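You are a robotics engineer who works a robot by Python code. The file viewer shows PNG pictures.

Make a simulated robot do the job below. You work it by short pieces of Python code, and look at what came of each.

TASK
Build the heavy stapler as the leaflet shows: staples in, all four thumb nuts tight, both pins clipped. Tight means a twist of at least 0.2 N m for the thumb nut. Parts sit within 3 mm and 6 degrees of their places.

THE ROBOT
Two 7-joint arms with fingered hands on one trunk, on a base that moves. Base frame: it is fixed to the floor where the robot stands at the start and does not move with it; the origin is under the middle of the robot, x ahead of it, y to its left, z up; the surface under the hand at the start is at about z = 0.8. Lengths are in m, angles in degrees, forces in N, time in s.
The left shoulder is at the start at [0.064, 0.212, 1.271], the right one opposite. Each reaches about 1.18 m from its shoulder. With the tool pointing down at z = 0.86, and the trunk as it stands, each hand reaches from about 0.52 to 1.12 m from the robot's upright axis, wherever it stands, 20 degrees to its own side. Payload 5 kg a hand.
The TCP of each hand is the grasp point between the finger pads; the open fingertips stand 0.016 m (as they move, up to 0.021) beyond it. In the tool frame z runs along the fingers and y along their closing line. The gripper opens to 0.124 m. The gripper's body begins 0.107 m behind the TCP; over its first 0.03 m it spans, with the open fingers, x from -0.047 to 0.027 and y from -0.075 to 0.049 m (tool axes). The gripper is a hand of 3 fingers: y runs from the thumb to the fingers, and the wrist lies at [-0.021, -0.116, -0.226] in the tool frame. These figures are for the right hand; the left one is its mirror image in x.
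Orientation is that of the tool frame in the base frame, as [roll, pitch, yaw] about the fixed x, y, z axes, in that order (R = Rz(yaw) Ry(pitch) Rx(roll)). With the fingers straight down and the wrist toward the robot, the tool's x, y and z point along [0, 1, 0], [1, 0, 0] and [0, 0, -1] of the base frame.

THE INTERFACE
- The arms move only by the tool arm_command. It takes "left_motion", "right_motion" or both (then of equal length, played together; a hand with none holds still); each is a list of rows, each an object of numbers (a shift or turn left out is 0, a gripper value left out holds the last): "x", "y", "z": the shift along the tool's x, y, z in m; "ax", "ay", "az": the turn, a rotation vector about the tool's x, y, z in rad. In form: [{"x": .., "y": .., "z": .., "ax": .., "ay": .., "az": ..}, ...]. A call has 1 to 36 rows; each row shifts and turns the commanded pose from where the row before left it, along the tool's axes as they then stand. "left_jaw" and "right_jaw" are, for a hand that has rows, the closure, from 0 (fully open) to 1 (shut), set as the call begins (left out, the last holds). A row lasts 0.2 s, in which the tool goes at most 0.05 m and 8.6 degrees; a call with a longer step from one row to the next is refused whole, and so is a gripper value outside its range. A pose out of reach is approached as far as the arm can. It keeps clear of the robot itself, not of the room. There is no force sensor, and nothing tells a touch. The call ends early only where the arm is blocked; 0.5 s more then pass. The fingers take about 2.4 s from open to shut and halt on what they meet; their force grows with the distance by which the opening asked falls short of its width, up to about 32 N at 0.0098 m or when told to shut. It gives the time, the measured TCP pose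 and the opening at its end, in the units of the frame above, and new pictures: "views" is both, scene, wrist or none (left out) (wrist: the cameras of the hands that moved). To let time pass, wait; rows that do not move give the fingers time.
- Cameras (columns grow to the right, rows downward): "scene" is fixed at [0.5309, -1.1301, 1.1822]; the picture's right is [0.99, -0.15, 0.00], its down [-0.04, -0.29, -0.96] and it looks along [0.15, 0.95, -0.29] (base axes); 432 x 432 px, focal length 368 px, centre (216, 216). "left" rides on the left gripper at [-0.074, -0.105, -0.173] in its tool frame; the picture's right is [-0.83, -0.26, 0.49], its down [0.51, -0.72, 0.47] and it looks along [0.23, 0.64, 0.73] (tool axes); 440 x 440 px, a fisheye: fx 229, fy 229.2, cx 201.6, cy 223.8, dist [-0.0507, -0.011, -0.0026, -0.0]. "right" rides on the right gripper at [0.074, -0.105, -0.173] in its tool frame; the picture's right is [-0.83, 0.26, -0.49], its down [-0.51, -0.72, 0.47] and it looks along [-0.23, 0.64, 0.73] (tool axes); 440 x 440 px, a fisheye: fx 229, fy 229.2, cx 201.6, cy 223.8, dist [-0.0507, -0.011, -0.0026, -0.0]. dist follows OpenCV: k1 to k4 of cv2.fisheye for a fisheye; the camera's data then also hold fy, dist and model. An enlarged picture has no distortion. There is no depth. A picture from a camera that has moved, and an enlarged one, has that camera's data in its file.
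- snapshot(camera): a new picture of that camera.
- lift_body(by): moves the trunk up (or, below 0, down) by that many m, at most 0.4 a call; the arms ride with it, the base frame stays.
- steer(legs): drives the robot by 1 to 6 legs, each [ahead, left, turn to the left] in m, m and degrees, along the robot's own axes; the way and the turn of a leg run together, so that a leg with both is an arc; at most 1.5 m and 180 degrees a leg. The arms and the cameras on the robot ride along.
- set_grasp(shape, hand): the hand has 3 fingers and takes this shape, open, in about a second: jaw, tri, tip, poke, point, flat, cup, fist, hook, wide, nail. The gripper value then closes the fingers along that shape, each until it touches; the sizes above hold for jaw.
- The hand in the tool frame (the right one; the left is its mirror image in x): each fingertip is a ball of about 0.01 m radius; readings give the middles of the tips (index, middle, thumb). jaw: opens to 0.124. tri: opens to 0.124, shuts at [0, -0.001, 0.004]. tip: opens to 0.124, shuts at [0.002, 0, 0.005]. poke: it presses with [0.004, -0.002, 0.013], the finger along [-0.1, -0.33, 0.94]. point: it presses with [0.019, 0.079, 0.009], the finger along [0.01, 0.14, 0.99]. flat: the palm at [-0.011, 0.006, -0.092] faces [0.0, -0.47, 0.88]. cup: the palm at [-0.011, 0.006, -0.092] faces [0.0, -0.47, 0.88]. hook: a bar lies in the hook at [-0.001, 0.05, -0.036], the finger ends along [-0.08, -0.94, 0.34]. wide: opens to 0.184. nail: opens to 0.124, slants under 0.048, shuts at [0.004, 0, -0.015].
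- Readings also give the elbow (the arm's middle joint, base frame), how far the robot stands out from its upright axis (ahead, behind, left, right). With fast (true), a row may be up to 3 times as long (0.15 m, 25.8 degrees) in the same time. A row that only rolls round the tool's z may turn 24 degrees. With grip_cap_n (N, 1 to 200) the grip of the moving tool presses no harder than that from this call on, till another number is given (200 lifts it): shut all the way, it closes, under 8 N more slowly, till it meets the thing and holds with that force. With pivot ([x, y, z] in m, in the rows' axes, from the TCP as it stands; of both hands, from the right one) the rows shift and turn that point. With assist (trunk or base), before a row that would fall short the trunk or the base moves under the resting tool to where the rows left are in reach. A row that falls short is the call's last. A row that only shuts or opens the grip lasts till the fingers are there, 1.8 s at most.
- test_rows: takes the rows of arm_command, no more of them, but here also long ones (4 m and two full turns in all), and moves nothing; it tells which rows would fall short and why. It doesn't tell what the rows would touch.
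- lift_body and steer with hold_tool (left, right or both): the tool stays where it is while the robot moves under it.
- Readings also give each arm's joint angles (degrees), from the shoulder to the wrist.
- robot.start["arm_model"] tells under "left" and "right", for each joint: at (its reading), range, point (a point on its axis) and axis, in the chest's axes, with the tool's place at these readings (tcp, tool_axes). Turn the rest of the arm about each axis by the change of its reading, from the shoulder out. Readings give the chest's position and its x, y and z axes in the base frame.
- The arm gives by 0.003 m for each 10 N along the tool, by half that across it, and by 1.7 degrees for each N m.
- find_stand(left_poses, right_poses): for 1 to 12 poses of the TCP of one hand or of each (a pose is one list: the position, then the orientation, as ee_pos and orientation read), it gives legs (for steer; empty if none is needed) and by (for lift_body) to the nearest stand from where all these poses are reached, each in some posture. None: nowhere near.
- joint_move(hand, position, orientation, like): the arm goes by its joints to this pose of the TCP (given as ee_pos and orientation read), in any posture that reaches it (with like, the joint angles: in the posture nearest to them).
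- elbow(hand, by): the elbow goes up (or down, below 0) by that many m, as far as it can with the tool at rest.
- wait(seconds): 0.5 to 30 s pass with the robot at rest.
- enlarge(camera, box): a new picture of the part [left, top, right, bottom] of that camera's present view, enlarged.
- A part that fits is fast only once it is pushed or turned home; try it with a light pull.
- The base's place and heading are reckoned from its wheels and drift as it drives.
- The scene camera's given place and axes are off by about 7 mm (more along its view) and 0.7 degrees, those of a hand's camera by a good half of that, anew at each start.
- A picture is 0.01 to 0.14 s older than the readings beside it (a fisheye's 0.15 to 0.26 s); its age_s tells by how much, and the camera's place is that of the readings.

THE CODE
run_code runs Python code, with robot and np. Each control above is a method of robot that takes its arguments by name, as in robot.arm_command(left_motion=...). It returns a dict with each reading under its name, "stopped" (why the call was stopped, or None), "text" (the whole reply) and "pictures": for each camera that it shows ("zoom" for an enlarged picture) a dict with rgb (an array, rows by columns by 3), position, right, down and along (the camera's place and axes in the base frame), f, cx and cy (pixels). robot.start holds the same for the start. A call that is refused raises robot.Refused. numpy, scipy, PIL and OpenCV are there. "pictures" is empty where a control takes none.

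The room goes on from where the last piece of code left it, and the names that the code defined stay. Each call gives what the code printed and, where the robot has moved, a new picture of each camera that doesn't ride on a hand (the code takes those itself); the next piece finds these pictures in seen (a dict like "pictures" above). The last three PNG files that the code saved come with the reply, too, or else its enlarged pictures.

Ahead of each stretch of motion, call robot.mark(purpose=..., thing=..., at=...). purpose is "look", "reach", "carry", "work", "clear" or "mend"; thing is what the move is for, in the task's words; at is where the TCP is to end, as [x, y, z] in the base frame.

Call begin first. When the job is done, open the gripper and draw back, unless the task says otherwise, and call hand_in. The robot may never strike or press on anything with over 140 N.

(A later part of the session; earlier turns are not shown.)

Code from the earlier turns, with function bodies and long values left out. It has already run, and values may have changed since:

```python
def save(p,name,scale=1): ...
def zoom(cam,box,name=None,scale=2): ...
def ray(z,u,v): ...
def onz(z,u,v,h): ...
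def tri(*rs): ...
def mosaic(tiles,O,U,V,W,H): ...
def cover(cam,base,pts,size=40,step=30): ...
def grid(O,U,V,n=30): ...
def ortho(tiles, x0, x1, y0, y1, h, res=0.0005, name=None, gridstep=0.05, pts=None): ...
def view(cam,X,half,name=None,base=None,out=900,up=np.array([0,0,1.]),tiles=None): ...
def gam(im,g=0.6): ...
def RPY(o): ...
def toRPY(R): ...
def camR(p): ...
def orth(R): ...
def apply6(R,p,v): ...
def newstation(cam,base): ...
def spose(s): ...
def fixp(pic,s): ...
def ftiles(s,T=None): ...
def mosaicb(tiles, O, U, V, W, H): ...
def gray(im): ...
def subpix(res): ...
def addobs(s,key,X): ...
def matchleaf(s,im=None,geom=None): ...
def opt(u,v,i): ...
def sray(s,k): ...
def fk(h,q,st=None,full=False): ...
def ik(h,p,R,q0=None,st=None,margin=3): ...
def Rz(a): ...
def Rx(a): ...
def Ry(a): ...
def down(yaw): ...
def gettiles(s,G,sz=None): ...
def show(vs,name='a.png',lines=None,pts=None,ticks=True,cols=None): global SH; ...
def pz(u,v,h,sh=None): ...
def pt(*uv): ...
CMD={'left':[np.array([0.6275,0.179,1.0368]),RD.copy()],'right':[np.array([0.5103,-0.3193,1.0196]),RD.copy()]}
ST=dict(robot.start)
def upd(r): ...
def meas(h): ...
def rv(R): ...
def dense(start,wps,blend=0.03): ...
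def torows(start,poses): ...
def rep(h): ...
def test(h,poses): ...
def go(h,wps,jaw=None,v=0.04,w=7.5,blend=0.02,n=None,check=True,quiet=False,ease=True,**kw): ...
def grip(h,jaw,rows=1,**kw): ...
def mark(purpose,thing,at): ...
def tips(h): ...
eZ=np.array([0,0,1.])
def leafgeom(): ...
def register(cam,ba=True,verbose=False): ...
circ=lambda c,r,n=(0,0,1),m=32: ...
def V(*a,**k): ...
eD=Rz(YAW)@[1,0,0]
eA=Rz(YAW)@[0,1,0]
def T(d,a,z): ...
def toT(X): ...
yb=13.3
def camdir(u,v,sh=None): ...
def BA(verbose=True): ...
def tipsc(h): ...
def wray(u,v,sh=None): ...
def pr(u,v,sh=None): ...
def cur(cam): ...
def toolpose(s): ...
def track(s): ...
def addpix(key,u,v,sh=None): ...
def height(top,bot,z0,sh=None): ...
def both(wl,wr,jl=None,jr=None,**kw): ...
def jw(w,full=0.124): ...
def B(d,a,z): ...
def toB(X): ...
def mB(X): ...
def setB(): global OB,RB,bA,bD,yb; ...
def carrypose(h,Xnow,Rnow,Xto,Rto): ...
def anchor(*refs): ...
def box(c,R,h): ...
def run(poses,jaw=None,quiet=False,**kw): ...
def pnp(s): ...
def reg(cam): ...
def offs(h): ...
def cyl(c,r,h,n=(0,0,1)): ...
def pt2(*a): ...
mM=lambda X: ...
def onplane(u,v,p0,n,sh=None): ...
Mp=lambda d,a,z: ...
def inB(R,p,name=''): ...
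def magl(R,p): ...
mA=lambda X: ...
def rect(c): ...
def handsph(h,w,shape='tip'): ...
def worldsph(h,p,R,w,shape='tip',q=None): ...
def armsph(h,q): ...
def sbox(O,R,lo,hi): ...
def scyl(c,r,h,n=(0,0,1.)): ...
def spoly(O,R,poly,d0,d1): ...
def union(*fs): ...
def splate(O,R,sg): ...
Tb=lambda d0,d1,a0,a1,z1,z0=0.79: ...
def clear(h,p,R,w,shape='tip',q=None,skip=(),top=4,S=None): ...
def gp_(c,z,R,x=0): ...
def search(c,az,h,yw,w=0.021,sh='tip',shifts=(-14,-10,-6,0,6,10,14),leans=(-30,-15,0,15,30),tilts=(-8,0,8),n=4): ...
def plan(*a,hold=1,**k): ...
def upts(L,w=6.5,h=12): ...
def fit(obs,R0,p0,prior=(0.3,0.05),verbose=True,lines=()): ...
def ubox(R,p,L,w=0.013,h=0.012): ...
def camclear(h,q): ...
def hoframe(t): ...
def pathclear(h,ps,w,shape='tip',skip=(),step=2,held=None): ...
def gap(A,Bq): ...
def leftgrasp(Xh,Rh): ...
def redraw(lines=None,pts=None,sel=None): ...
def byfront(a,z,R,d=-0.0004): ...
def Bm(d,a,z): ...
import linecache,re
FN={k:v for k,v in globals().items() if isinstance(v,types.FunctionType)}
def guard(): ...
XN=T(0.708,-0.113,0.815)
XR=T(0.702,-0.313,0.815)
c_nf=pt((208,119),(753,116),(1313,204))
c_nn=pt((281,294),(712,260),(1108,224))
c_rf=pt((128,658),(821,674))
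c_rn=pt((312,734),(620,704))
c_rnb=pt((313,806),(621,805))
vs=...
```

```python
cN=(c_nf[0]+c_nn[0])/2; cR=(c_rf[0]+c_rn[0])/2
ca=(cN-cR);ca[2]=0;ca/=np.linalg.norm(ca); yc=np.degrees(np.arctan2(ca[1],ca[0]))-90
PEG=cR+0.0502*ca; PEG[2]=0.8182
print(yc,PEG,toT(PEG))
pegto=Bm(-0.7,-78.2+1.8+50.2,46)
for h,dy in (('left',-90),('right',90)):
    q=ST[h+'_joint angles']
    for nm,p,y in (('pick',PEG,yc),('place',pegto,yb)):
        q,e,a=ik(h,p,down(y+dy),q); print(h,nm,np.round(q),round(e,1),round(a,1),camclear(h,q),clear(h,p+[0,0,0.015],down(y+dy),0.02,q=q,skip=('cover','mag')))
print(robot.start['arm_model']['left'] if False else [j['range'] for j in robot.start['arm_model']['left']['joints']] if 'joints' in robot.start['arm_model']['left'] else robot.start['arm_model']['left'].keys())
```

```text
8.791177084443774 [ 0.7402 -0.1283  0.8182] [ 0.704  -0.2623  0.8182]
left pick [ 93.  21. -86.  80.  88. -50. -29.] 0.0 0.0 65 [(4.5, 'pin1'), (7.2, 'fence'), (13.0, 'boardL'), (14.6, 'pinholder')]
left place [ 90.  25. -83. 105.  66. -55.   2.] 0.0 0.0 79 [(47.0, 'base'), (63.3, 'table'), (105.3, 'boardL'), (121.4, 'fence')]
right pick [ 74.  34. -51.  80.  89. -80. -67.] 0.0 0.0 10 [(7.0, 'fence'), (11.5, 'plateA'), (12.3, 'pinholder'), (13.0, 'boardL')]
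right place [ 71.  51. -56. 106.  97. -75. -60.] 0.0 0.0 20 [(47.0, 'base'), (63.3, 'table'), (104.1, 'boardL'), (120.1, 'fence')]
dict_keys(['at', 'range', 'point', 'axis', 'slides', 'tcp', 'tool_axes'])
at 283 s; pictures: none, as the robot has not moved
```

```python
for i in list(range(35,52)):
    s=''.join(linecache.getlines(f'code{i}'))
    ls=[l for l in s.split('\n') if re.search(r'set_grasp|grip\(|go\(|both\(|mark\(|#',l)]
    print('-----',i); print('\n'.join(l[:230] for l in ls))
print(robot.start['arm_model']['left']['range'],robot.start['arm_model']['right']['range'])
```

```text
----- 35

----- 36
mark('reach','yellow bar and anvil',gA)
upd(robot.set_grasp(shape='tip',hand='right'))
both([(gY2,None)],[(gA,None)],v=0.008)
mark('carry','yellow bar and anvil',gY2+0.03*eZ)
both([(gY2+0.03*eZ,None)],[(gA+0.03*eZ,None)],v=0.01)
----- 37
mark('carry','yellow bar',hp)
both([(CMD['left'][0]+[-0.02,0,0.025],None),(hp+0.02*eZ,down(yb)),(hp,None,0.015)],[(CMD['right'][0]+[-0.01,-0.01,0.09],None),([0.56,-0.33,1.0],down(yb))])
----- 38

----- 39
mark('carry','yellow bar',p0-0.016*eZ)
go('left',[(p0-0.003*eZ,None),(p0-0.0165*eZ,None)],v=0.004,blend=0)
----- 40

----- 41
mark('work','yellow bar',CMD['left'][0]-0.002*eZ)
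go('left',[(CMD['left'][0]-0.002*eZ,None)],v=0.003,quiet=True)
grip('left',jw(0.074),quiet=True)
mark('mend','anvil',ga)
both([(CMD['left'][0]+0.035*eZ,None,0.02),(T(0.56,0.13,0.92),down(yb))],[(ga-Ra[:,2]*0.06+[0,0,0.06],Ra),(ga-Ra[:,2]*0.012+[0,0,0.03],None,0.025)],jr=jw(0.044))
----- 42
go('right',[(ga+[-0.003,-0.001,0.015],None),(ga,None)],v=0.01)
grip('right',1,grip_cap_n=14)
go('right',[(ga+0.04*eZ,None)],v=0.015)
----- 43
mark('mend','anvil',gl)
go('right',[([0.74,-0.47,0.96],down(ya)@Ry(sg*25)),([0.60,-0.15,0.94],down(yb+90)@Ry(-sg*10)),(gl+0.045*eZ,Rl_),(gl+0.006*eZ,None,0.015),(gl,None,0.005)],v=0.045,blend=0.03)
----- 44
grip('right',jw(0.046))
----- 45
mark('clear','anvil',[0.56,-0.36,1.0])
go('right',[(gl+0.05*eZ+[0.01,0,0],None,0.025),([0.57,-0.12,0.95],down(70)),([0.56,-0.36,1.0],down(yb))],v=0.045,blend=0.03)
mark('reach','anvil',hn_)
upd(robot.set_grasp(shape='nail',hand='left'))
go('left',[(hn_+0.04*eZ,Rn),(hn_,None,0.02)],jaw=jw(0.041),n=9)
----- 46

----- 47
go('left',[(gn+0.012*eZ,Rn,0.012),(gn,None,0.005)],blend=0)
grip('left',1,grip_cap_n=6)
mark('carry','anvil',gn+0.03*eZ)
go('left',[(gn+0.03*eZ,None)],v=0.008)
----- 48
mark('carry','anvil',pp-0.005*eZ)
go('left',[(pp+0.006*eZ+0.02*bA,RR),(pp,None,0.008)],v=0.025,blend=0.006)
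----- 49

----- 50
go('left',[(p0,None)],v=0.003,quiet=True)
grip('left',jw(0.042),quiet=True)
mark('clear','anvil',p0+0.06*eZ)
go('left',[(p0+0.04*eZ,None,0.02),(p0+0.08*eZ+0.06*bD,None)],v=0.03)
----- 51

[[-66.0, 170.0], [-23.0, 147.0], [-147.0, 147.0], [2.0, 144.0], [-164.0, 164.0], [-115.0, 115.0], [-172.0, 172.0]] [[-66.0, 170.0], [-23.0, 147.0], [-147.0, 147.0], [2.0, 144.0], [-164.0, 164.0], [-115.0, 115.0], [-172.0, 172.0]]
at 283 s; pictures: none, as the robot has not moved
```

```python
guard()
hp=np.r_[PEG[:2]+0.02*ca[:2]-0.02*eD[:2],0.895]
mark('reach','cover',hp)
upd(robot.set_grasp(shape='nail',hand='right'))
go('right',[((CMD['right'][0]+hp)/2+[0,0,0.01],down(yc)),(hp,None)],jaw=jw(0.02),n=10)
print(ST['right_fingertips'])
p,R=meas('right')
vs=[V('left',p+0.03*eZ,0.085,900),V('scene',p+0.03*eZ,0.085,900)]
sc=[np.array([p+R@[0,y,z] for y in(-0.08,0.08)]) for z in(-0.0055,)]+[np.array([p+R@[0,y,z] for z in(-0.02,0.01)]) for y in(-.06,-.04,-.02,0,.02,.04,.06)]
show(vs,'a.png',lines=sc)
```

```text
right t=287.7 cmd [ 0.7175 -0.1122  0.895 ] meas-cmd mm [ 0.6 -0.6 -1.1] deg [0.2  0.03 0.01] w 0.0213 q [61.3, 34.0, -41.2, 113.2, 28.9, -85.6, 39.0]
[[0.0054, 0.0199, -0.0154], [-0.0133, -0.004, -0.0575], [0.0026, -0.0227, -0.0162]]
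at 288 s; pictures: scene, a.png
```

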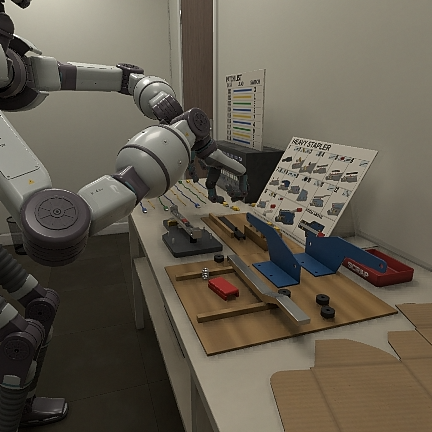

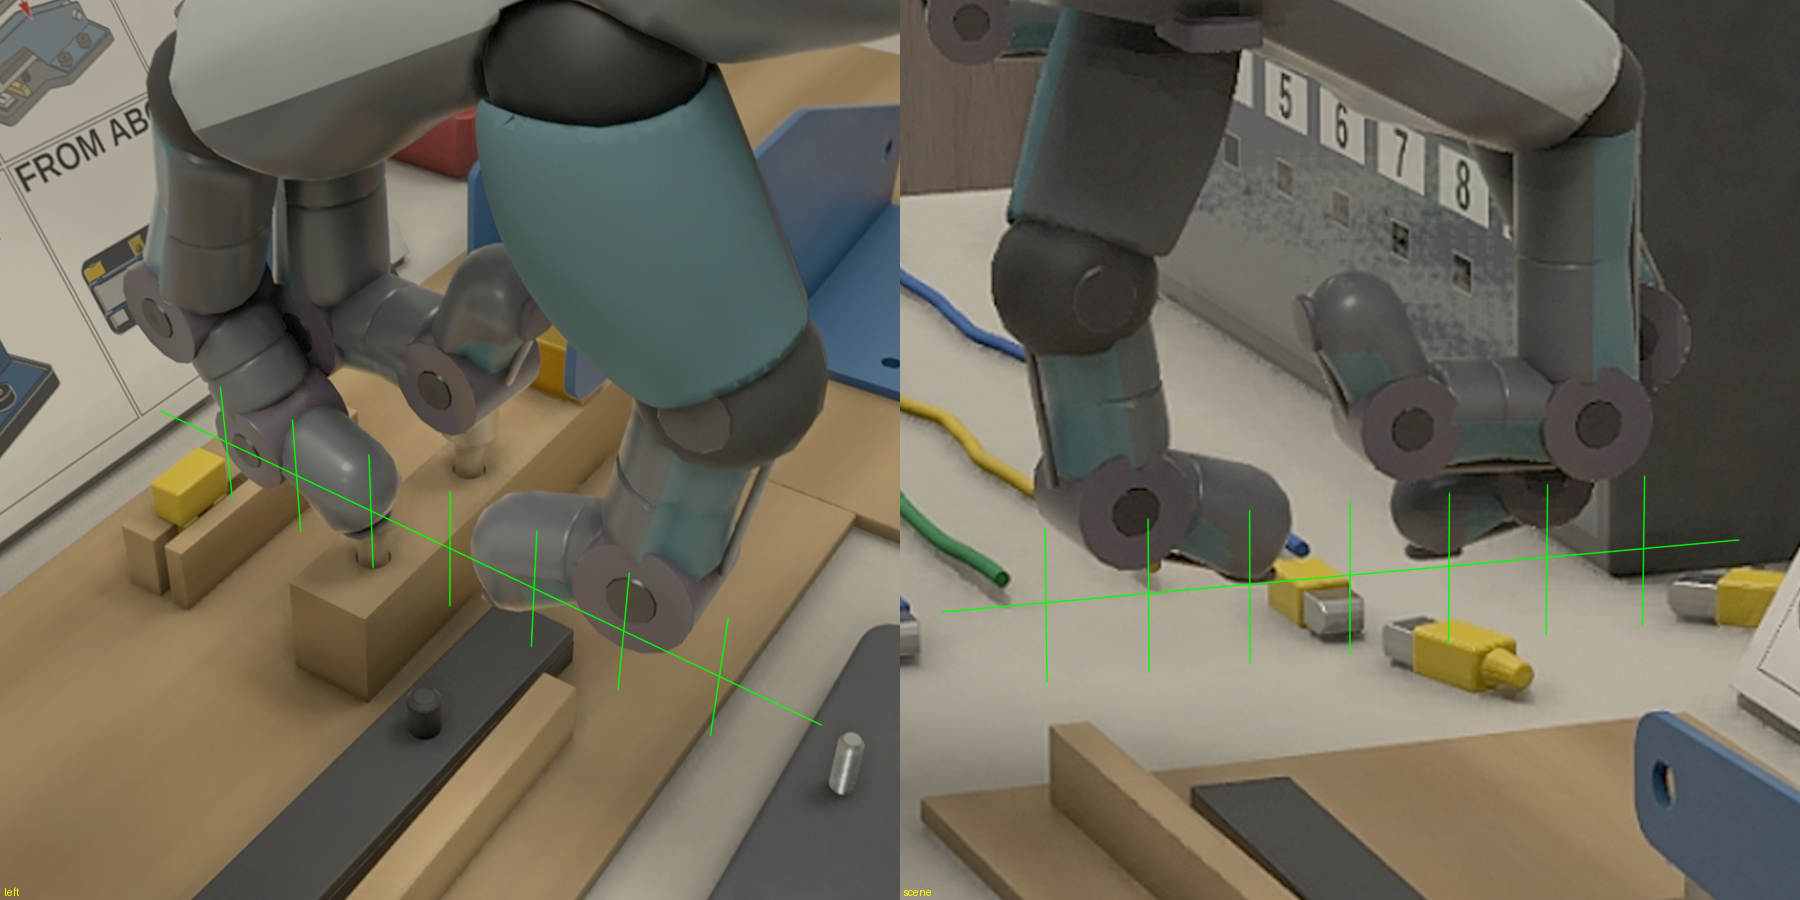

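```python
Rp=down(90)
gpeg=PEG+[0,0,0.016]-Rp@[0.002,0,0]
wps=[(np.r_[CMD['right'][0][:2]+0.012*eD[:2],0.89],down(70)),(gpeg+0.02*eZ,Rp,0.02)]
ps=plan('right',wps)
pathclear('right',ps,0.04);pathclear('right',ps[-1:]+[(gpeg,Rp)],0.02,step=1)
print(clear('right',gpeg,Rp,0.02,top=6),clear('right',gpeg,down(85),0.02,top=6),clear('right',gpeg,down(95),0.02,top=6))
```

```text
right 14 rows; ik err 0.0 end q [ 82.  40. -63.  85.  95. -70. -56.] cam 30 [('plateA', (11.5, 12)), ('fence', (19.3, 12)), ('pinholder', (19.6, 12)), ('pin1', (29.5, 10))]
right 2 rows; ik err 0.0 end q [ 76.  37. -54.  84.  90. -74. -57.] cam 24 [('cover', (2.2, 1)), ('fence', (6.3, 1)), ('plateA', (12.6, 1)), ('pinholder', (18.0, 0))]
[(2.2, 'cover'), (6.3, 'fence'), (12.6, 'plateA'), (14.0, 'boardL'), (14.1, 'pinholder'), (17.3, 'pin1')] [(2.2, 'cover'), (4.8, 'fence'), (14.0, 'boardL'), (14.4, 'plateA'), (15.9, 'pinholder'), (16.1, 'pin1')] [(2.2, 'cover'), (8.0, 'fence'), (11.4, 'plateA'), (12.1, 'pinholder'), (14.0, 'boardL'), (15.6, 'pin1')]
at 288 s; pictures: none, as the robot has not moved
```

```python
mark('reach','cover',gpeg)
upd(robot.set_grasp(shape='tip',hand='right'))
go('right',wps,jaw=jw(0.018))
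print(ST['right_fingertips'])
reg('left')
tp=tips('right')
vs=[V('left',PEG+0.02*eZ,0.04,640),V('right',PEG+0.02*eZ,0.04,640),V('scene',PEG+0.02*eZ,0.04,640)]
show(vs,'a.png',lines=[circ(tp[0],0.01,vs[0]['along']),circ(tp[2],0.0105,vs[0]['along']),np.array([PEG,PEG+0.05*eZ])],pts=tp[[0,2]])
print(toT(tp[0]),toT(tp[2]),toT(PEG))
```

```text
right t=291.8 cmd [ 0.7422 -0.1283  0.8542] meas-cmd mm [-0.8 -1.4 -0.4] deg [ 0.5 -0.2 -0.1] w 0.0169 q [71.6, 34.6, -45.6, 85.3, 85.0, -79.8, -56.3]
[[0.0029, 0.0188, 0.0051], [-0.0127, -0.004, -0.057], [0.0003, -0.0193, 0.0045]]
left leaf pts 108 true-cmd mm [-1.8 -2.3  0.9] deg [ 0.27 -0.19  0.2 ]
[ 0.7056 -0.2448  0.8489] [ 0.701  -0.2827  0.8491] [ 0.704  -0.2623  0.8182]
at 292 s; pictures: scene, a.png
```

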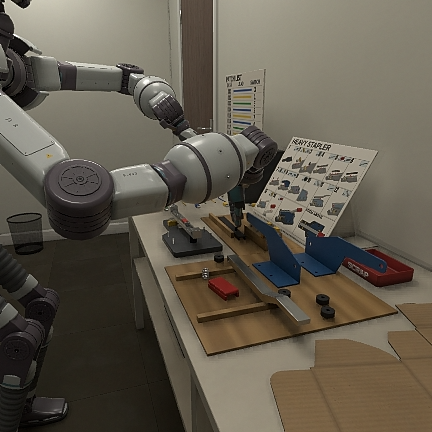

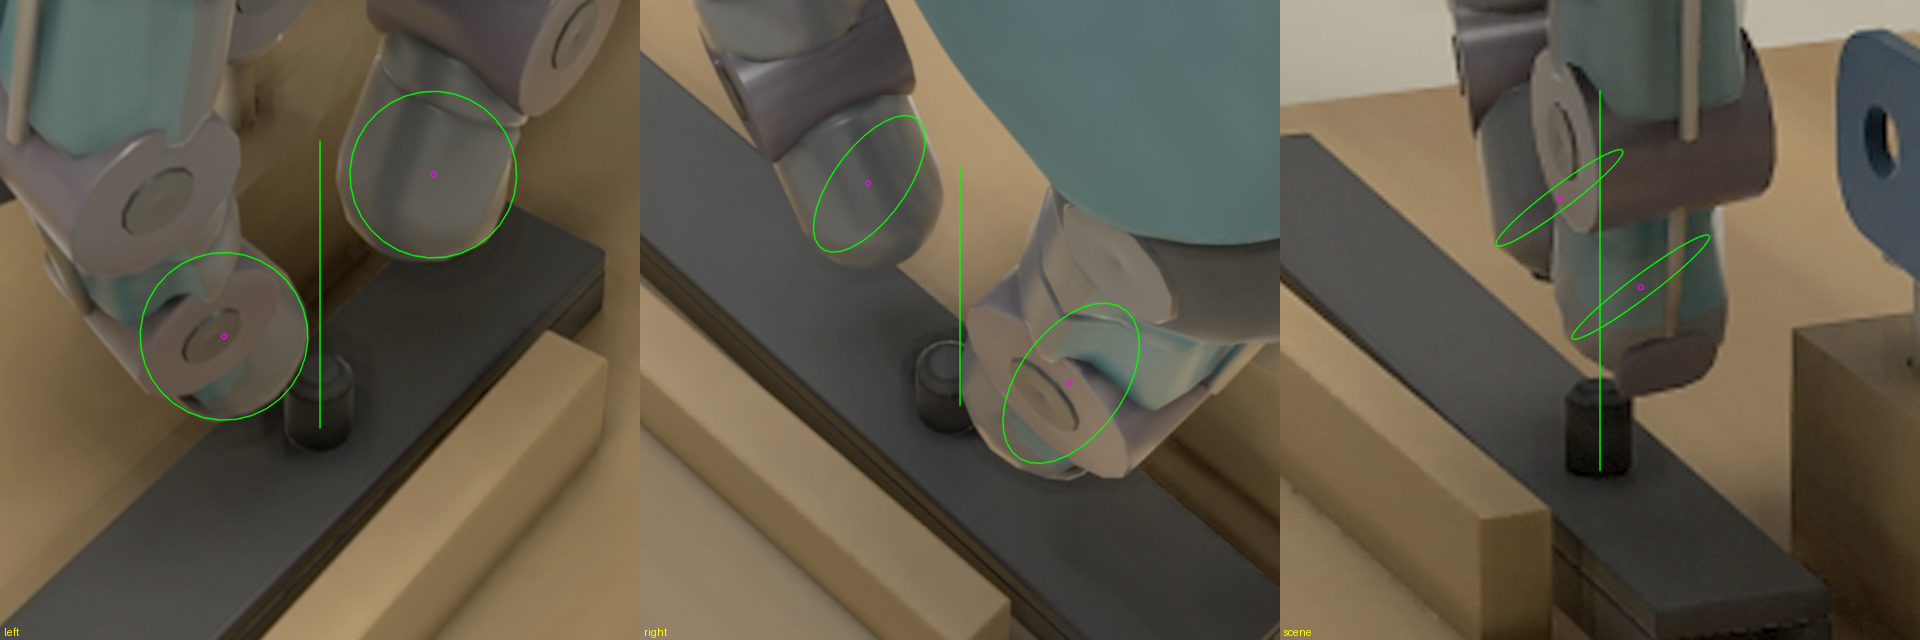

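```python
g1=np.r_[(CMD['right'][0]+0.0007*eD+0.0012*eA)[:2],0.8348]
go('right',[(g1+0.008*eZ,None,0.012),(g1,None,0.005)],blend=0)
grip('right',1,grip_cap_n=5)
print(ST['right_fingertips'])
g2=g1+0.047*ca+0.004*eD
mark('work','cover',g2)
go('right',[(g2,None)],v=0.012)
print(ST['right_fingertips'])
X=PEG+0.047*ca
vs=[V('left',X+0.03*ca,0.13,640),V('right',X,0.05,640),V('scene',X,0.07,640)]
show(vs,'a.png')
```

```text
right t=293.4 cmd [ 0.7427 -0.127   0.8348] meas-cmd mm [-0.4  0.4 -0.6] deg [ 0.3 -0.1 -0.1] w 0.0178 q [70.9, 34.0, -46.0, 84.0, 84.3, -78.9, -57.3]
right t=294.6 cmd [ 0.7427 -0.127   0.8348] meas-cmd mm [-0.3  1.   0.4] deg [ 0.  -0.  -0.2] w 0.0051 q [70.9, 33.9, -46.0, 84.0, 84.2, -79.0, -57.2]
[[0.0032, 0.008, 0.0049], [-0.0127, -0.004, -0.057], [-0.0001, -0.0175, 0.0038]]
right t=296.1 cmd [ 0.7394 -0.0798  0.8348] meas-cmd mm [-0.1 -0.4 -0.8] deg [ 0.   0.1 -0.2] w 0.006 q [71.9, 31.0, -48.2, 84.8, 82.0, -77.8, -53.5]
[[0.0036, 0.0072, 0.0049], [-0.0129, -0.0046, -0.068], [-0.0001, -0.0152, 0.0032]]
at 296 s; pictures: scene, a.png
```

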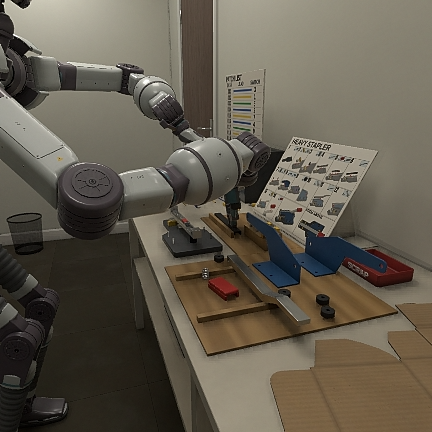

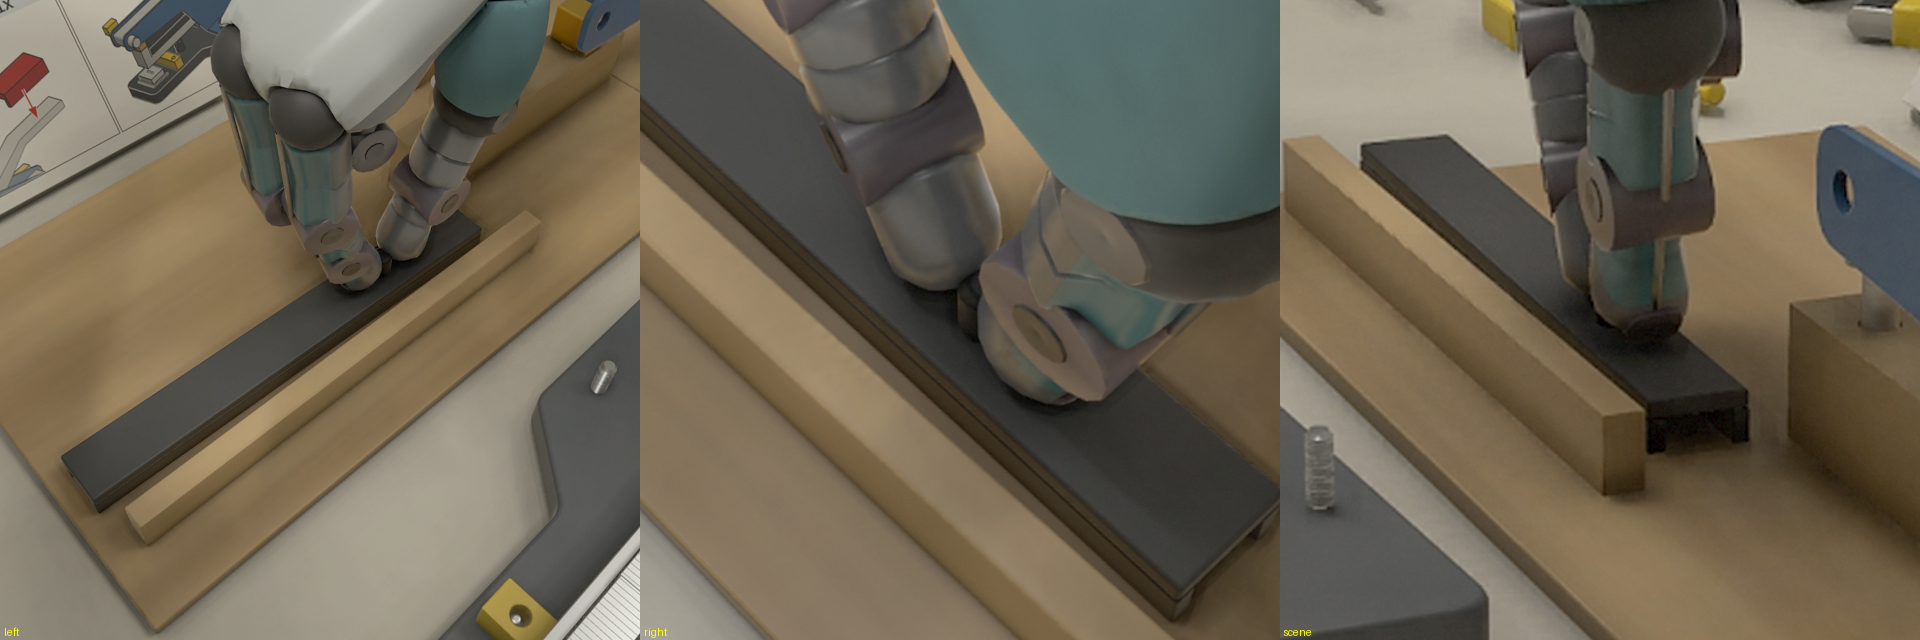

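```python
print(toT(pz(1747,391,0.8182)),toT(pz(1647,403,0.8182)),toT(pz(1361,144,0.8182)),toT(pz(1447,135,0.8182)),toT(pz(61,459,0.8182)),toT(pz(100,499,0.8182)),toT(pz(481,229,0.8182)),'holder',toT(pz(1789,434,0.8065)))
```

```text
[ 0.7174 -0.2699  0.8182] [ 0.695  -0.2692  0.8182] [ 0.6997 -0.0702  0.8182] [ 0.7217 -0.0707  0.8182] [ 0.7218 -0.0735  0.8182] [ 0.6992 -0.0757  0.8182] [ 0.6967 -0.2711  0.8182] holder [ 0.728  -0.2679  0.8065]
at 296 s; pictures: none, as the robot has not moved
```

```python
p=CMD['right'][0]
w1=p+0.009*eA+0.003*eD; w2=p+0.010*eA+0.060*eD
wps=[(w1,None),(w2,down(80))]
pathclear('right',plan('right',wps,v=0.01,blend=0.003),0.006,skip=('cover',))
mark('work','cover',w2)
go('right',wps,v=0.01,blend=0.003)
print(ST['right_fingertips'])
X=T(0.755,-0.165,0.815)
vs=[V('left',X,0.13,640),V('right',X,0.13,640),V('scene',X,0.09,640)]
show(vs,'a.png')
```

```text
right 10 rows; ik err 0.0 end q [ 83.  31. -63.  77.  88. -65. -46.] cam 44 [('fence', (14.4, 0)), ('boardL', (14.6, 0)), ('table', (18.8, 0)), ('pinholder', (29.0, 4))]
right t=298.3 cmd [ 0.7966 -0.059   0.8348] meas-cmd mm [ 0.5 -0.5 -0.3] deg [-0.14  0.33 -0.2 ] w 0.0049 q [74.7, 26.1, -48.0, 76.9, 77.3, -74.2, -47.2]
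[[0.0036, 0.0072, 0.0049], [-0.0129, -0.0046, -0.068], [-0.0001, -0.0152, 0.0032]]
at 298 s; pictures: scene, a.png
```

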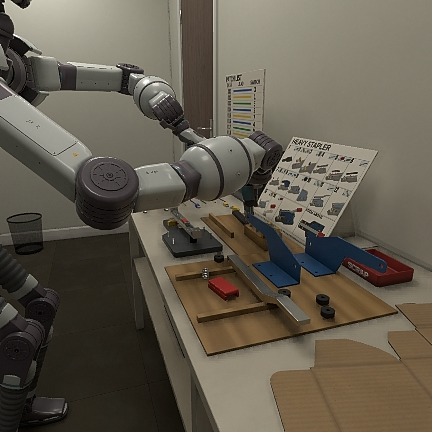

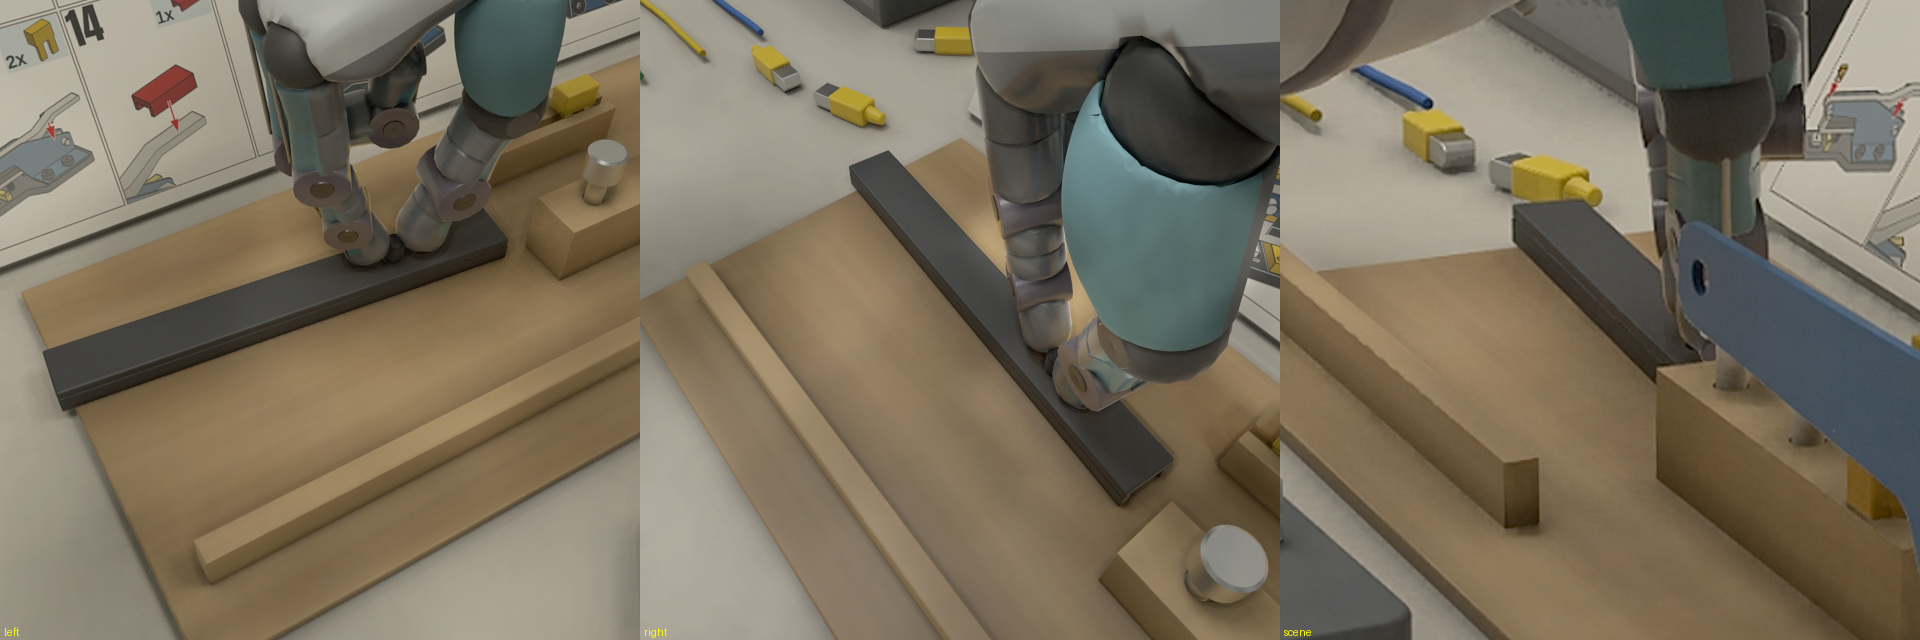

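```python
reg('left')
a1=pz(43,352,0.8182);a2=pz(58,396,0.8182);a3=pz(507,240,0.8182)
print(toT(a1),toT(a2),toT(a3)); dv=a2-a3; print(np.degrees(np.arctan2(dv[1],dv[0]))-90,np.linalg.norm(dv))
b1=pz(850,166,0.8182);b2=pz(1122,494,0.8182);dv=b1-b2;print(toT(b1),toT(b2),np.degrees(np.arctan2(dv[1],dv[0]))-90,np.linalg.norm(dv))
X=T(0.77,-0.205,0.825)
vs=[V('left',X,0.03,640),V('right',X,0.03,640),V('scene',T(0.795,-0.065,0.815),0.03,640)]
show(vs,'a.png')
```

```text
left leaf pts 81 true-cmd mm [-2.2 -2.4  1.1] deg [ 0.27 -0.24  0.19]
[ 0.7905 -0.0616  0.8182] [ 0.7677 -0.0598  0.8182] [ 0.7502 -0.2562  0.8182]
5.499007813155927 0.19713947003474966
[ 0.771  -0.0598  0.8182] [ 0.7499 -0.256   0.8182] 4.47162267375144 0.19727018327122314
at 298 s; pictures: a.png
```

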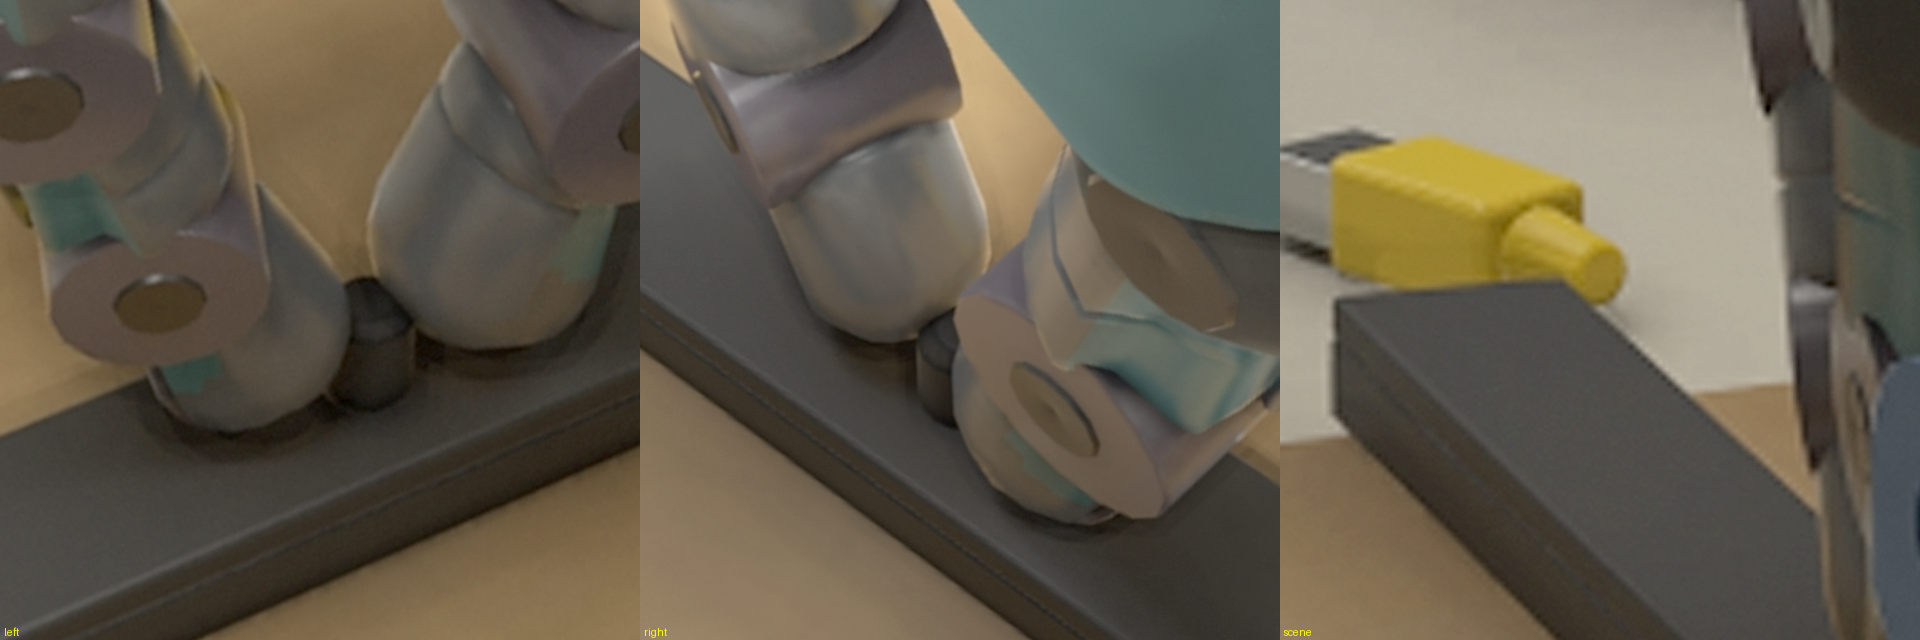

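```python
yc2=5.2
Cc=T(0.7703,-0.160,0.8065)
Rc=down(yc2-3.5)
hc=Cc+[0,0,0.0215]-Rc@[0.004,-0.001,0]
p=CMD['right'][0]
mark('reach','cover',hc)
grip('right',jw(0.02),grip_cap_n=12,quiet=True)
go('right',[(p+0.02*eZ,None,0.02),(p+0.055*eZ+0.025*eA-0.01*eD,down(60))],quiet=True)
upd(robot.set_grasp(shape='nail',hand='right'))
go('right',[(hc+0.03*eZ,Rc),(hc,None,0.02)],jaw=jw(0.034))
print(ST['right_fingertips'])
reg('left')
tp=tips('right')
vs=[V('left',Cc+0.01*eZ,0.125,640),V('right',Cc+0.01*eZ,0.125,640),V('scene',Cc+0.02*eZ,0.075,640)]
show(vs,'a.png',pts=tp[[0,2]])
print(toT(tp[0]),toT(tp[2]))
```

```text
right t=305.5 cmd [ 0.7877 -0.0195  0.828 ] meas-cmd mm [-0.1 -1.5 -1.5] deg [ 0.  -0.1 -0.2] w 0.0344 q [65.3, 21.1, -48.6, 96.3, 17.4, -82.4, 46.4]
[[0.0042, 0.0268, -0.0156], [-0.0124, -0.0043, -0.0568], [0.0035, -0.0267, -0.0173]]
left leaf pts 49 true-cmd mm [-1.6 -2.5  0.6] deg [ 0.27 -0.25  0.19]
[ 0.7974 -0.1656  0.8421] [ 0.7445 -0.1578  0.8438]
at 306 s; pictures: scene, a.png
```

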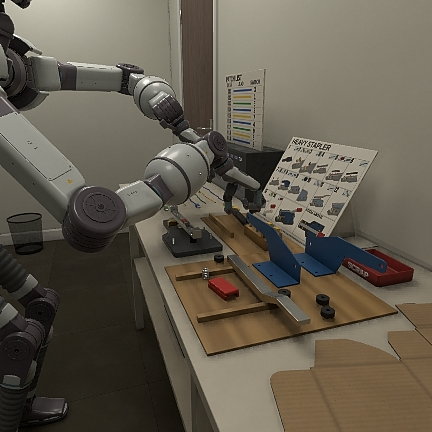

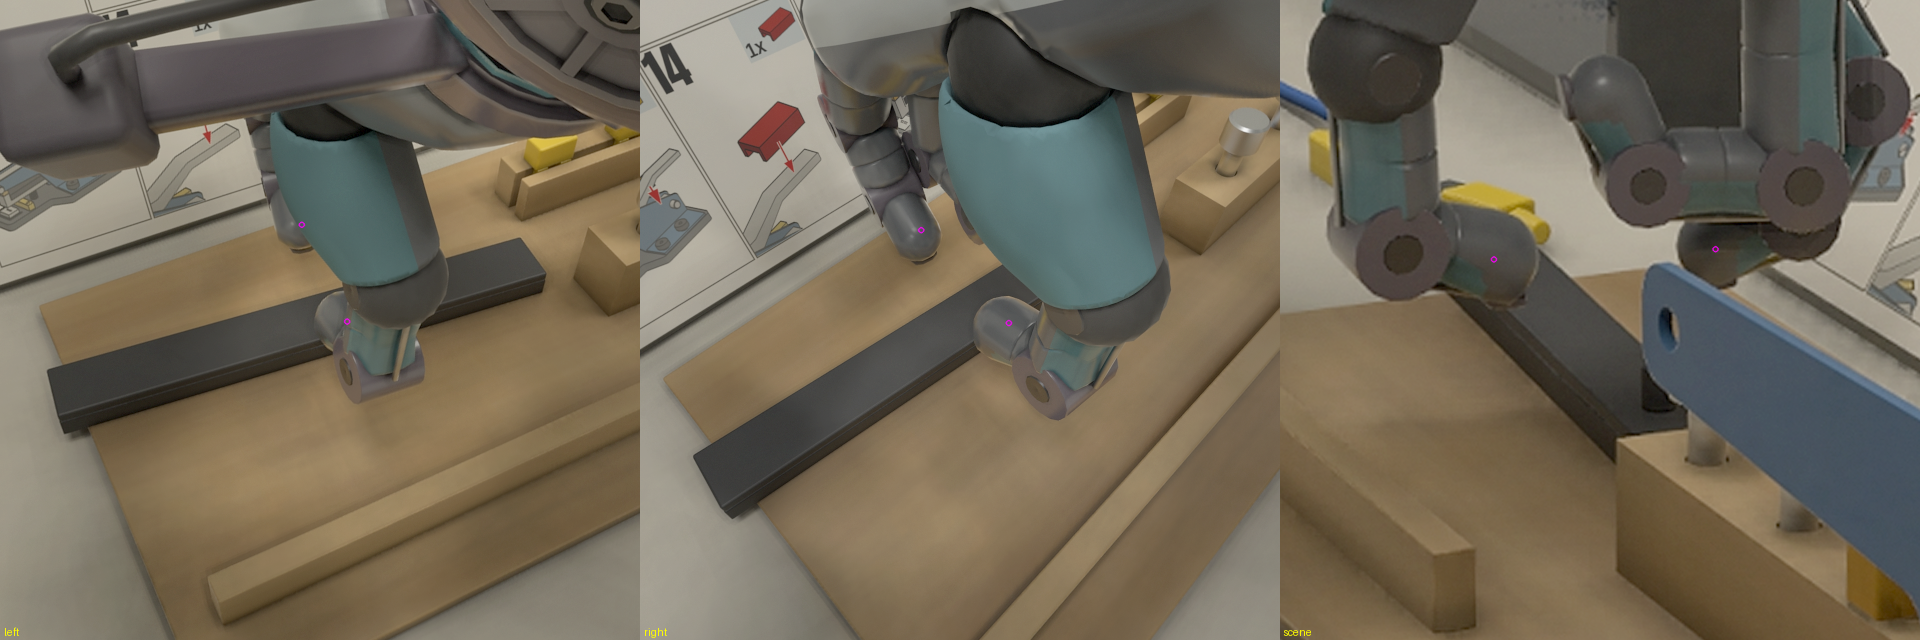

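```python
SL=worldsph('left',*meas('left'),0.023,'tip',ST['left_joint angles'])
for dz in(0,-0.027):
    p,R=meas('right');print(gap(SL,worldsph('right',p+[0,0,dz],R,0.034,'tip',ST['right_joint angles'])))
reg('right')
k1=pt((47,370),(694,456));k2=pt((63,417),(732,505));print(toT(k1[0]),k1[1],toT(k2[0]),k2[1])
k1=pz(47,370,.8182);k2=pz(63,417,.8182);k3=pz(545,274,.8182);k4=pz(522,238,.8182)
for k in(k1,k2,k3,k4):print(toT(k))
Cc2=(k1+k2+k3+k4)/4;dv=k1+k2-k3-k4;print(toT(Cc2),np.degrees(np.arctan2(dv[1],dv[0]))-90)
p,R=toolpose(cur('right'));tp=p+np.array(ST['right_fingertips'])@R.T;print(toT(tp[0]),toT(tp[2]))
vs=[V('right',tp[2],0.04,640),V('right',tp[0],0.04,640),V('scene',(tp[0]+tp[2])/2,0.05,640)]
show(vs,'a.png',lines=[circ(tp[0],0.0095,vs[1]['along']),circ(tp[2],0.0105,vs[0]['along'])],pts=tp[[0,2]])
```

```text
0.01435984920015871
0.01878191067377829
right leaf pts 82 true-cmd mm [ 0.3 -0.6 -0.2] deg [-0.08 -0.   -0.2 ]
[ 0.7912 -0.0578  0.8194] [0.0002, 0.0002] [ 0.769  -0.0576  0.8178] [0.0008, 0.0008]
[ 0.7923 -0.0577  0.8182]
[ 0.7691 -0.0569  0.8182]
[ 0.7503 -0.2519  0.8182]
[ 0.7718 -0.2554  0.8182]
[ 0.7709 -0.1554  0.8182] 4.894085036782812
[ 0.798  -0.1648  0.8434] [ 0.7451 -0.157   0.8451]
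at 306 s; pictures: a.png
```

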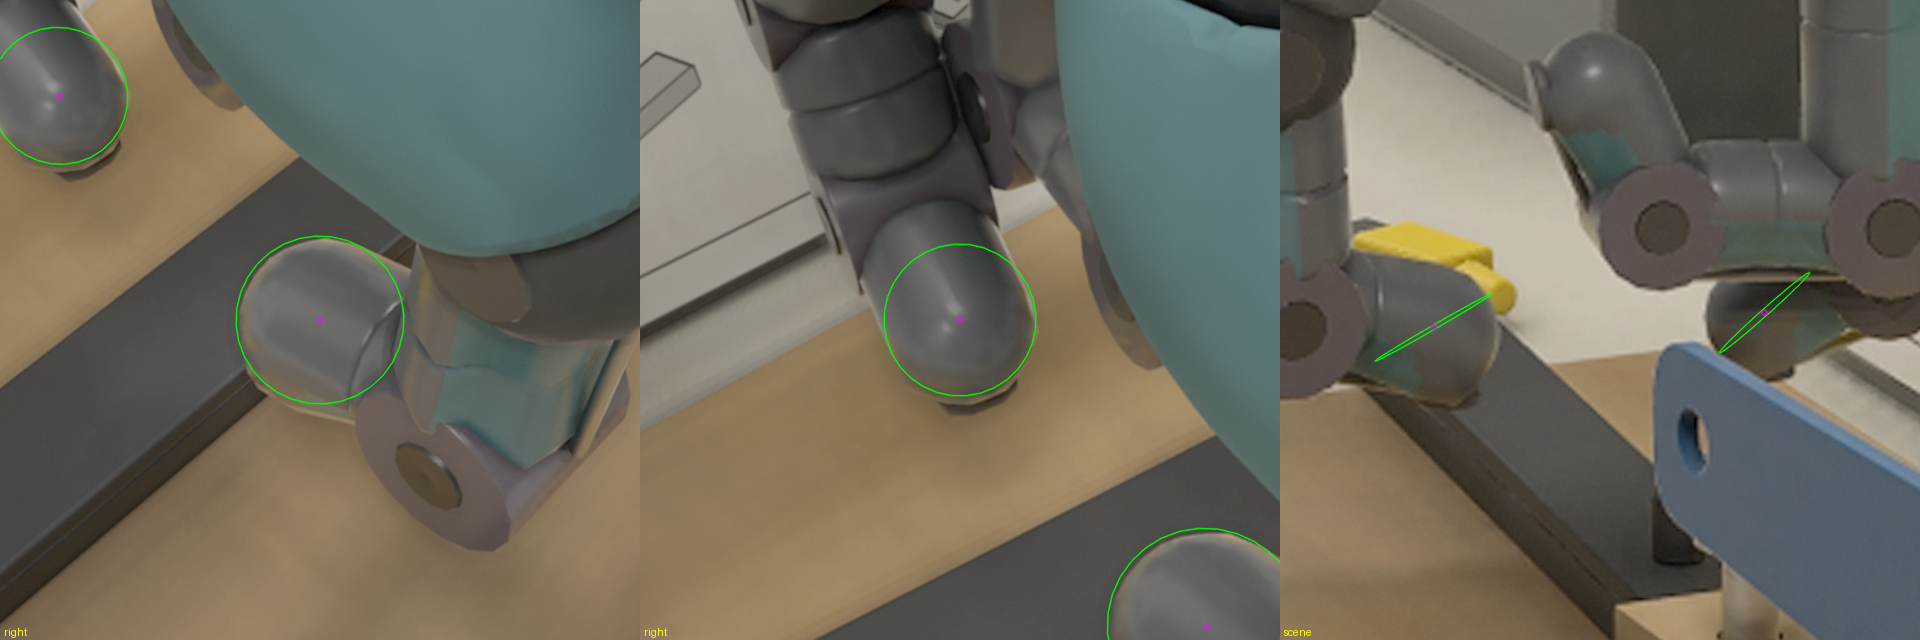

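```python
p=CMD['right'][0]; g=p+0.0032*eA-0.0006*eD-0.0272*eZ
mark('reach','cover',g)
both([(CMD['left'][0]+[0,0.025,0],None,0.01)],[(g+0.012*eZ,None,0.012),(g,None,0.005)],blend=0)
grip('right',1,grip_cap_n=6)
print(ST['right_fingertips'])
mark('carry','cover',g+0.035*eZ)
go('right',[(g+0.035*eZ,None)],v=0.008)
print(ST['right_fingertips'])
X=Cc2+0.03*eZ
vs=[V('left',X,0.125,640),V('right',X,0.125,640),V('scene',X,0.075,640)]
show(vs,'a.png')
```

```text
left t=307.2 cmd [0.67  0.135 0.93 ] meas-cmd mm [-1.7  0.4  1.3] deg [ 0.18 -0.13  0.2 ] w 0.0231 q [117.5, 51.6, -109.3, 122.2, 45.1, -61.0, 76.0]
right t=307.2 cmd [ 0.7865 -0.0165  0.8008] meas-cmd mm [-0.5  0.7  1. ] deg [ 0.  -0.1 -0.2] w 0.0347 q [64.2, 20.8, -49.8, 94.7, 16.2, -79.9, 47.2]
right t=308.8 cmd [ 0.7865 -0.0165  0.8008] meas-cmd mm [ 0.6  0.  -0.1] deg [ 0.  -0.1 -0.2] w 0.0193 q [64.2, 20.8, -49.8, 94.6, 16.2, -79.9, 47.2]
[[0.0051, 0.017, -0.0152], [-0.0126, -0.0043, -0.0635], [0.0036, -0.0226, -0.017]]
right t=310.6 cmd [ 0.7865 -0.0165  0.8358] meas-cmd mm [1.7 1.1 0.3] deg [ 0.  -0.1 -0.2] w 0.0177 q [65.7, 20.8, -48.6, 96.6, 17.5, -83.3, 46.5]
[[0.006, 0.0169, -0.0153], [-0.0119, -0.0028, -0.0699], [0.0036, -0.0226, -0.017]]
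at 311 s; pictures: scene, a.png
```

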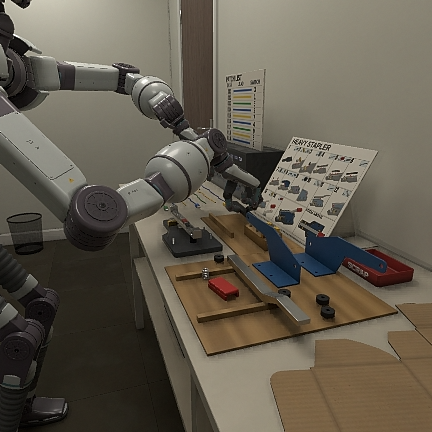

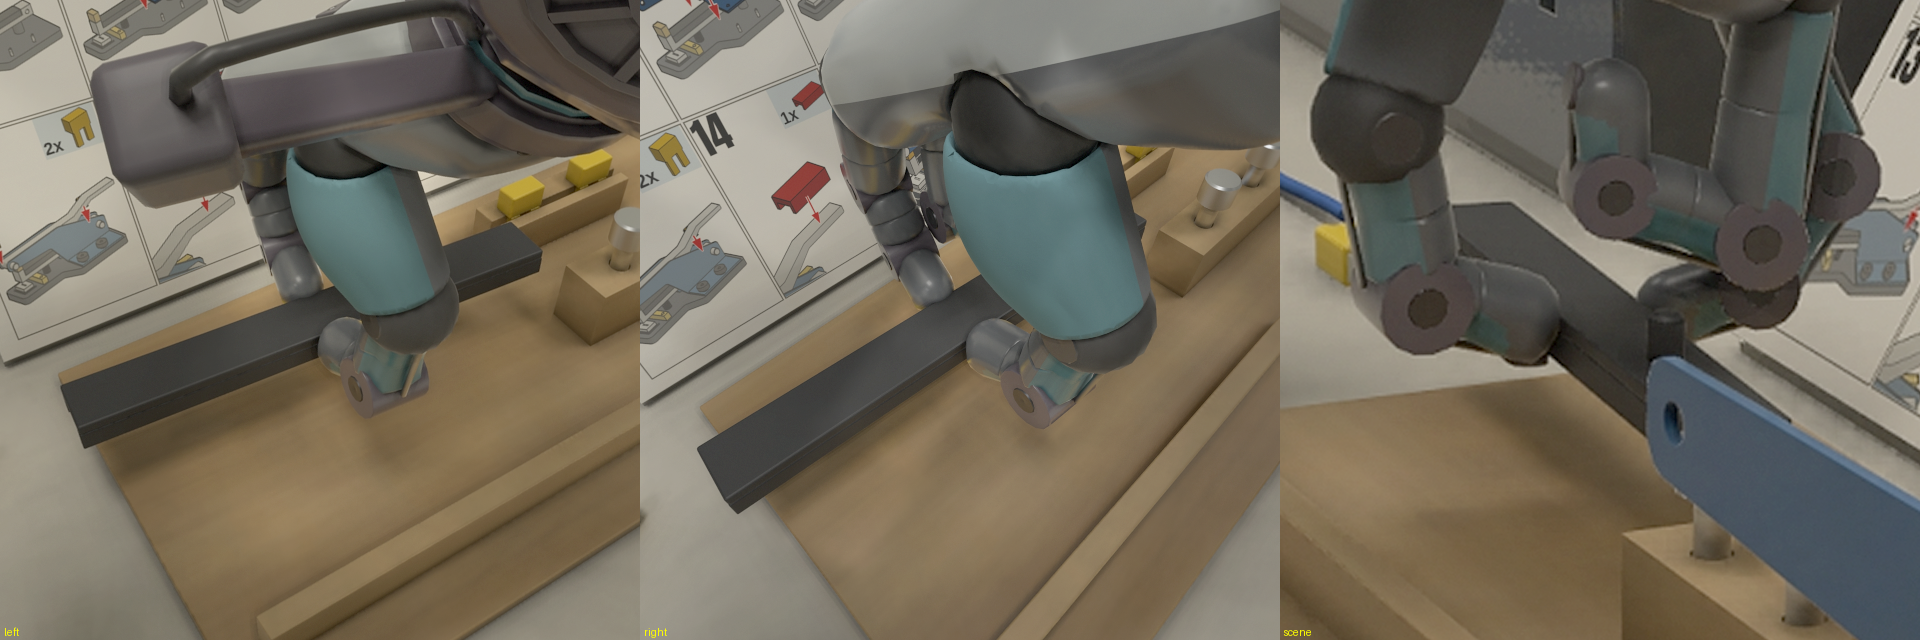

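```python
reg('right');reg('left')
W,Lc,Hc=11.3,99.3,11.3
obs=[((W,Lc,Hc),(60,385)),((-W,Lc,Hc),(80,428)),((-W,Lc,0),(84,447)),((W,-Lc,Hc),(516,222)),((-W,-Lc,Hc),(542,256)),((-W,-Lc,0),(541,272)),((W,Lc,Hc),(698,449)),((-W,Lc,Hc),(733,501)),((-W,Lc,0),(738,514)),((W,Lc,Hc),(1511,201)),((0,-49.1,22),(1665,317))]
Rcv,pcv=fit(obs,Rz(yc2),Cc2*[1,1,0]+[0,0,0.8415]);inB(Rcv,pcv,'cover')
print(pcv-CMD['right'][0])
cto=Bm(-0.7,23.1,34.7)
ph,Rh=carrypose('right',pcv,Rcv,cto+0.022*eZ,RB)
print(ph,toRPY(Rh))
redraw(lines=[box(pcv+Rcv@[0,0,Hc/2000],Rcv,np.array([W,Lc,Hc/2])/1000)] if False else None,pts=np.array([pcv+Rcv@np.array(o[0])/1000 for o in obs]))
```

```text
right leaf pts 82 true-cmd mm [ 1.6 -0.5 -1.7] deg [-0.14 -0.07 -0.14]
left leaf pts 66 true-cmd mm [-0.3 -0.2  0.5] deg [ 0.25 -0.23  0.2 ]
res mm [0.5 0.4 0.8 1.  2.  0.4 0.7 1.7 0.2 0.2 0.7] []
cover in B: pos [216.8  82.2  21.7] rot deg (about d,a,z) [-0.09 -0.76 -6.65]
[-0.0016  0.0051  0.0042]
[ 0.588  -0.122   0.8708] [-179.2399    0.0118   98.3525]
at 311 s; pictures: a.png
```

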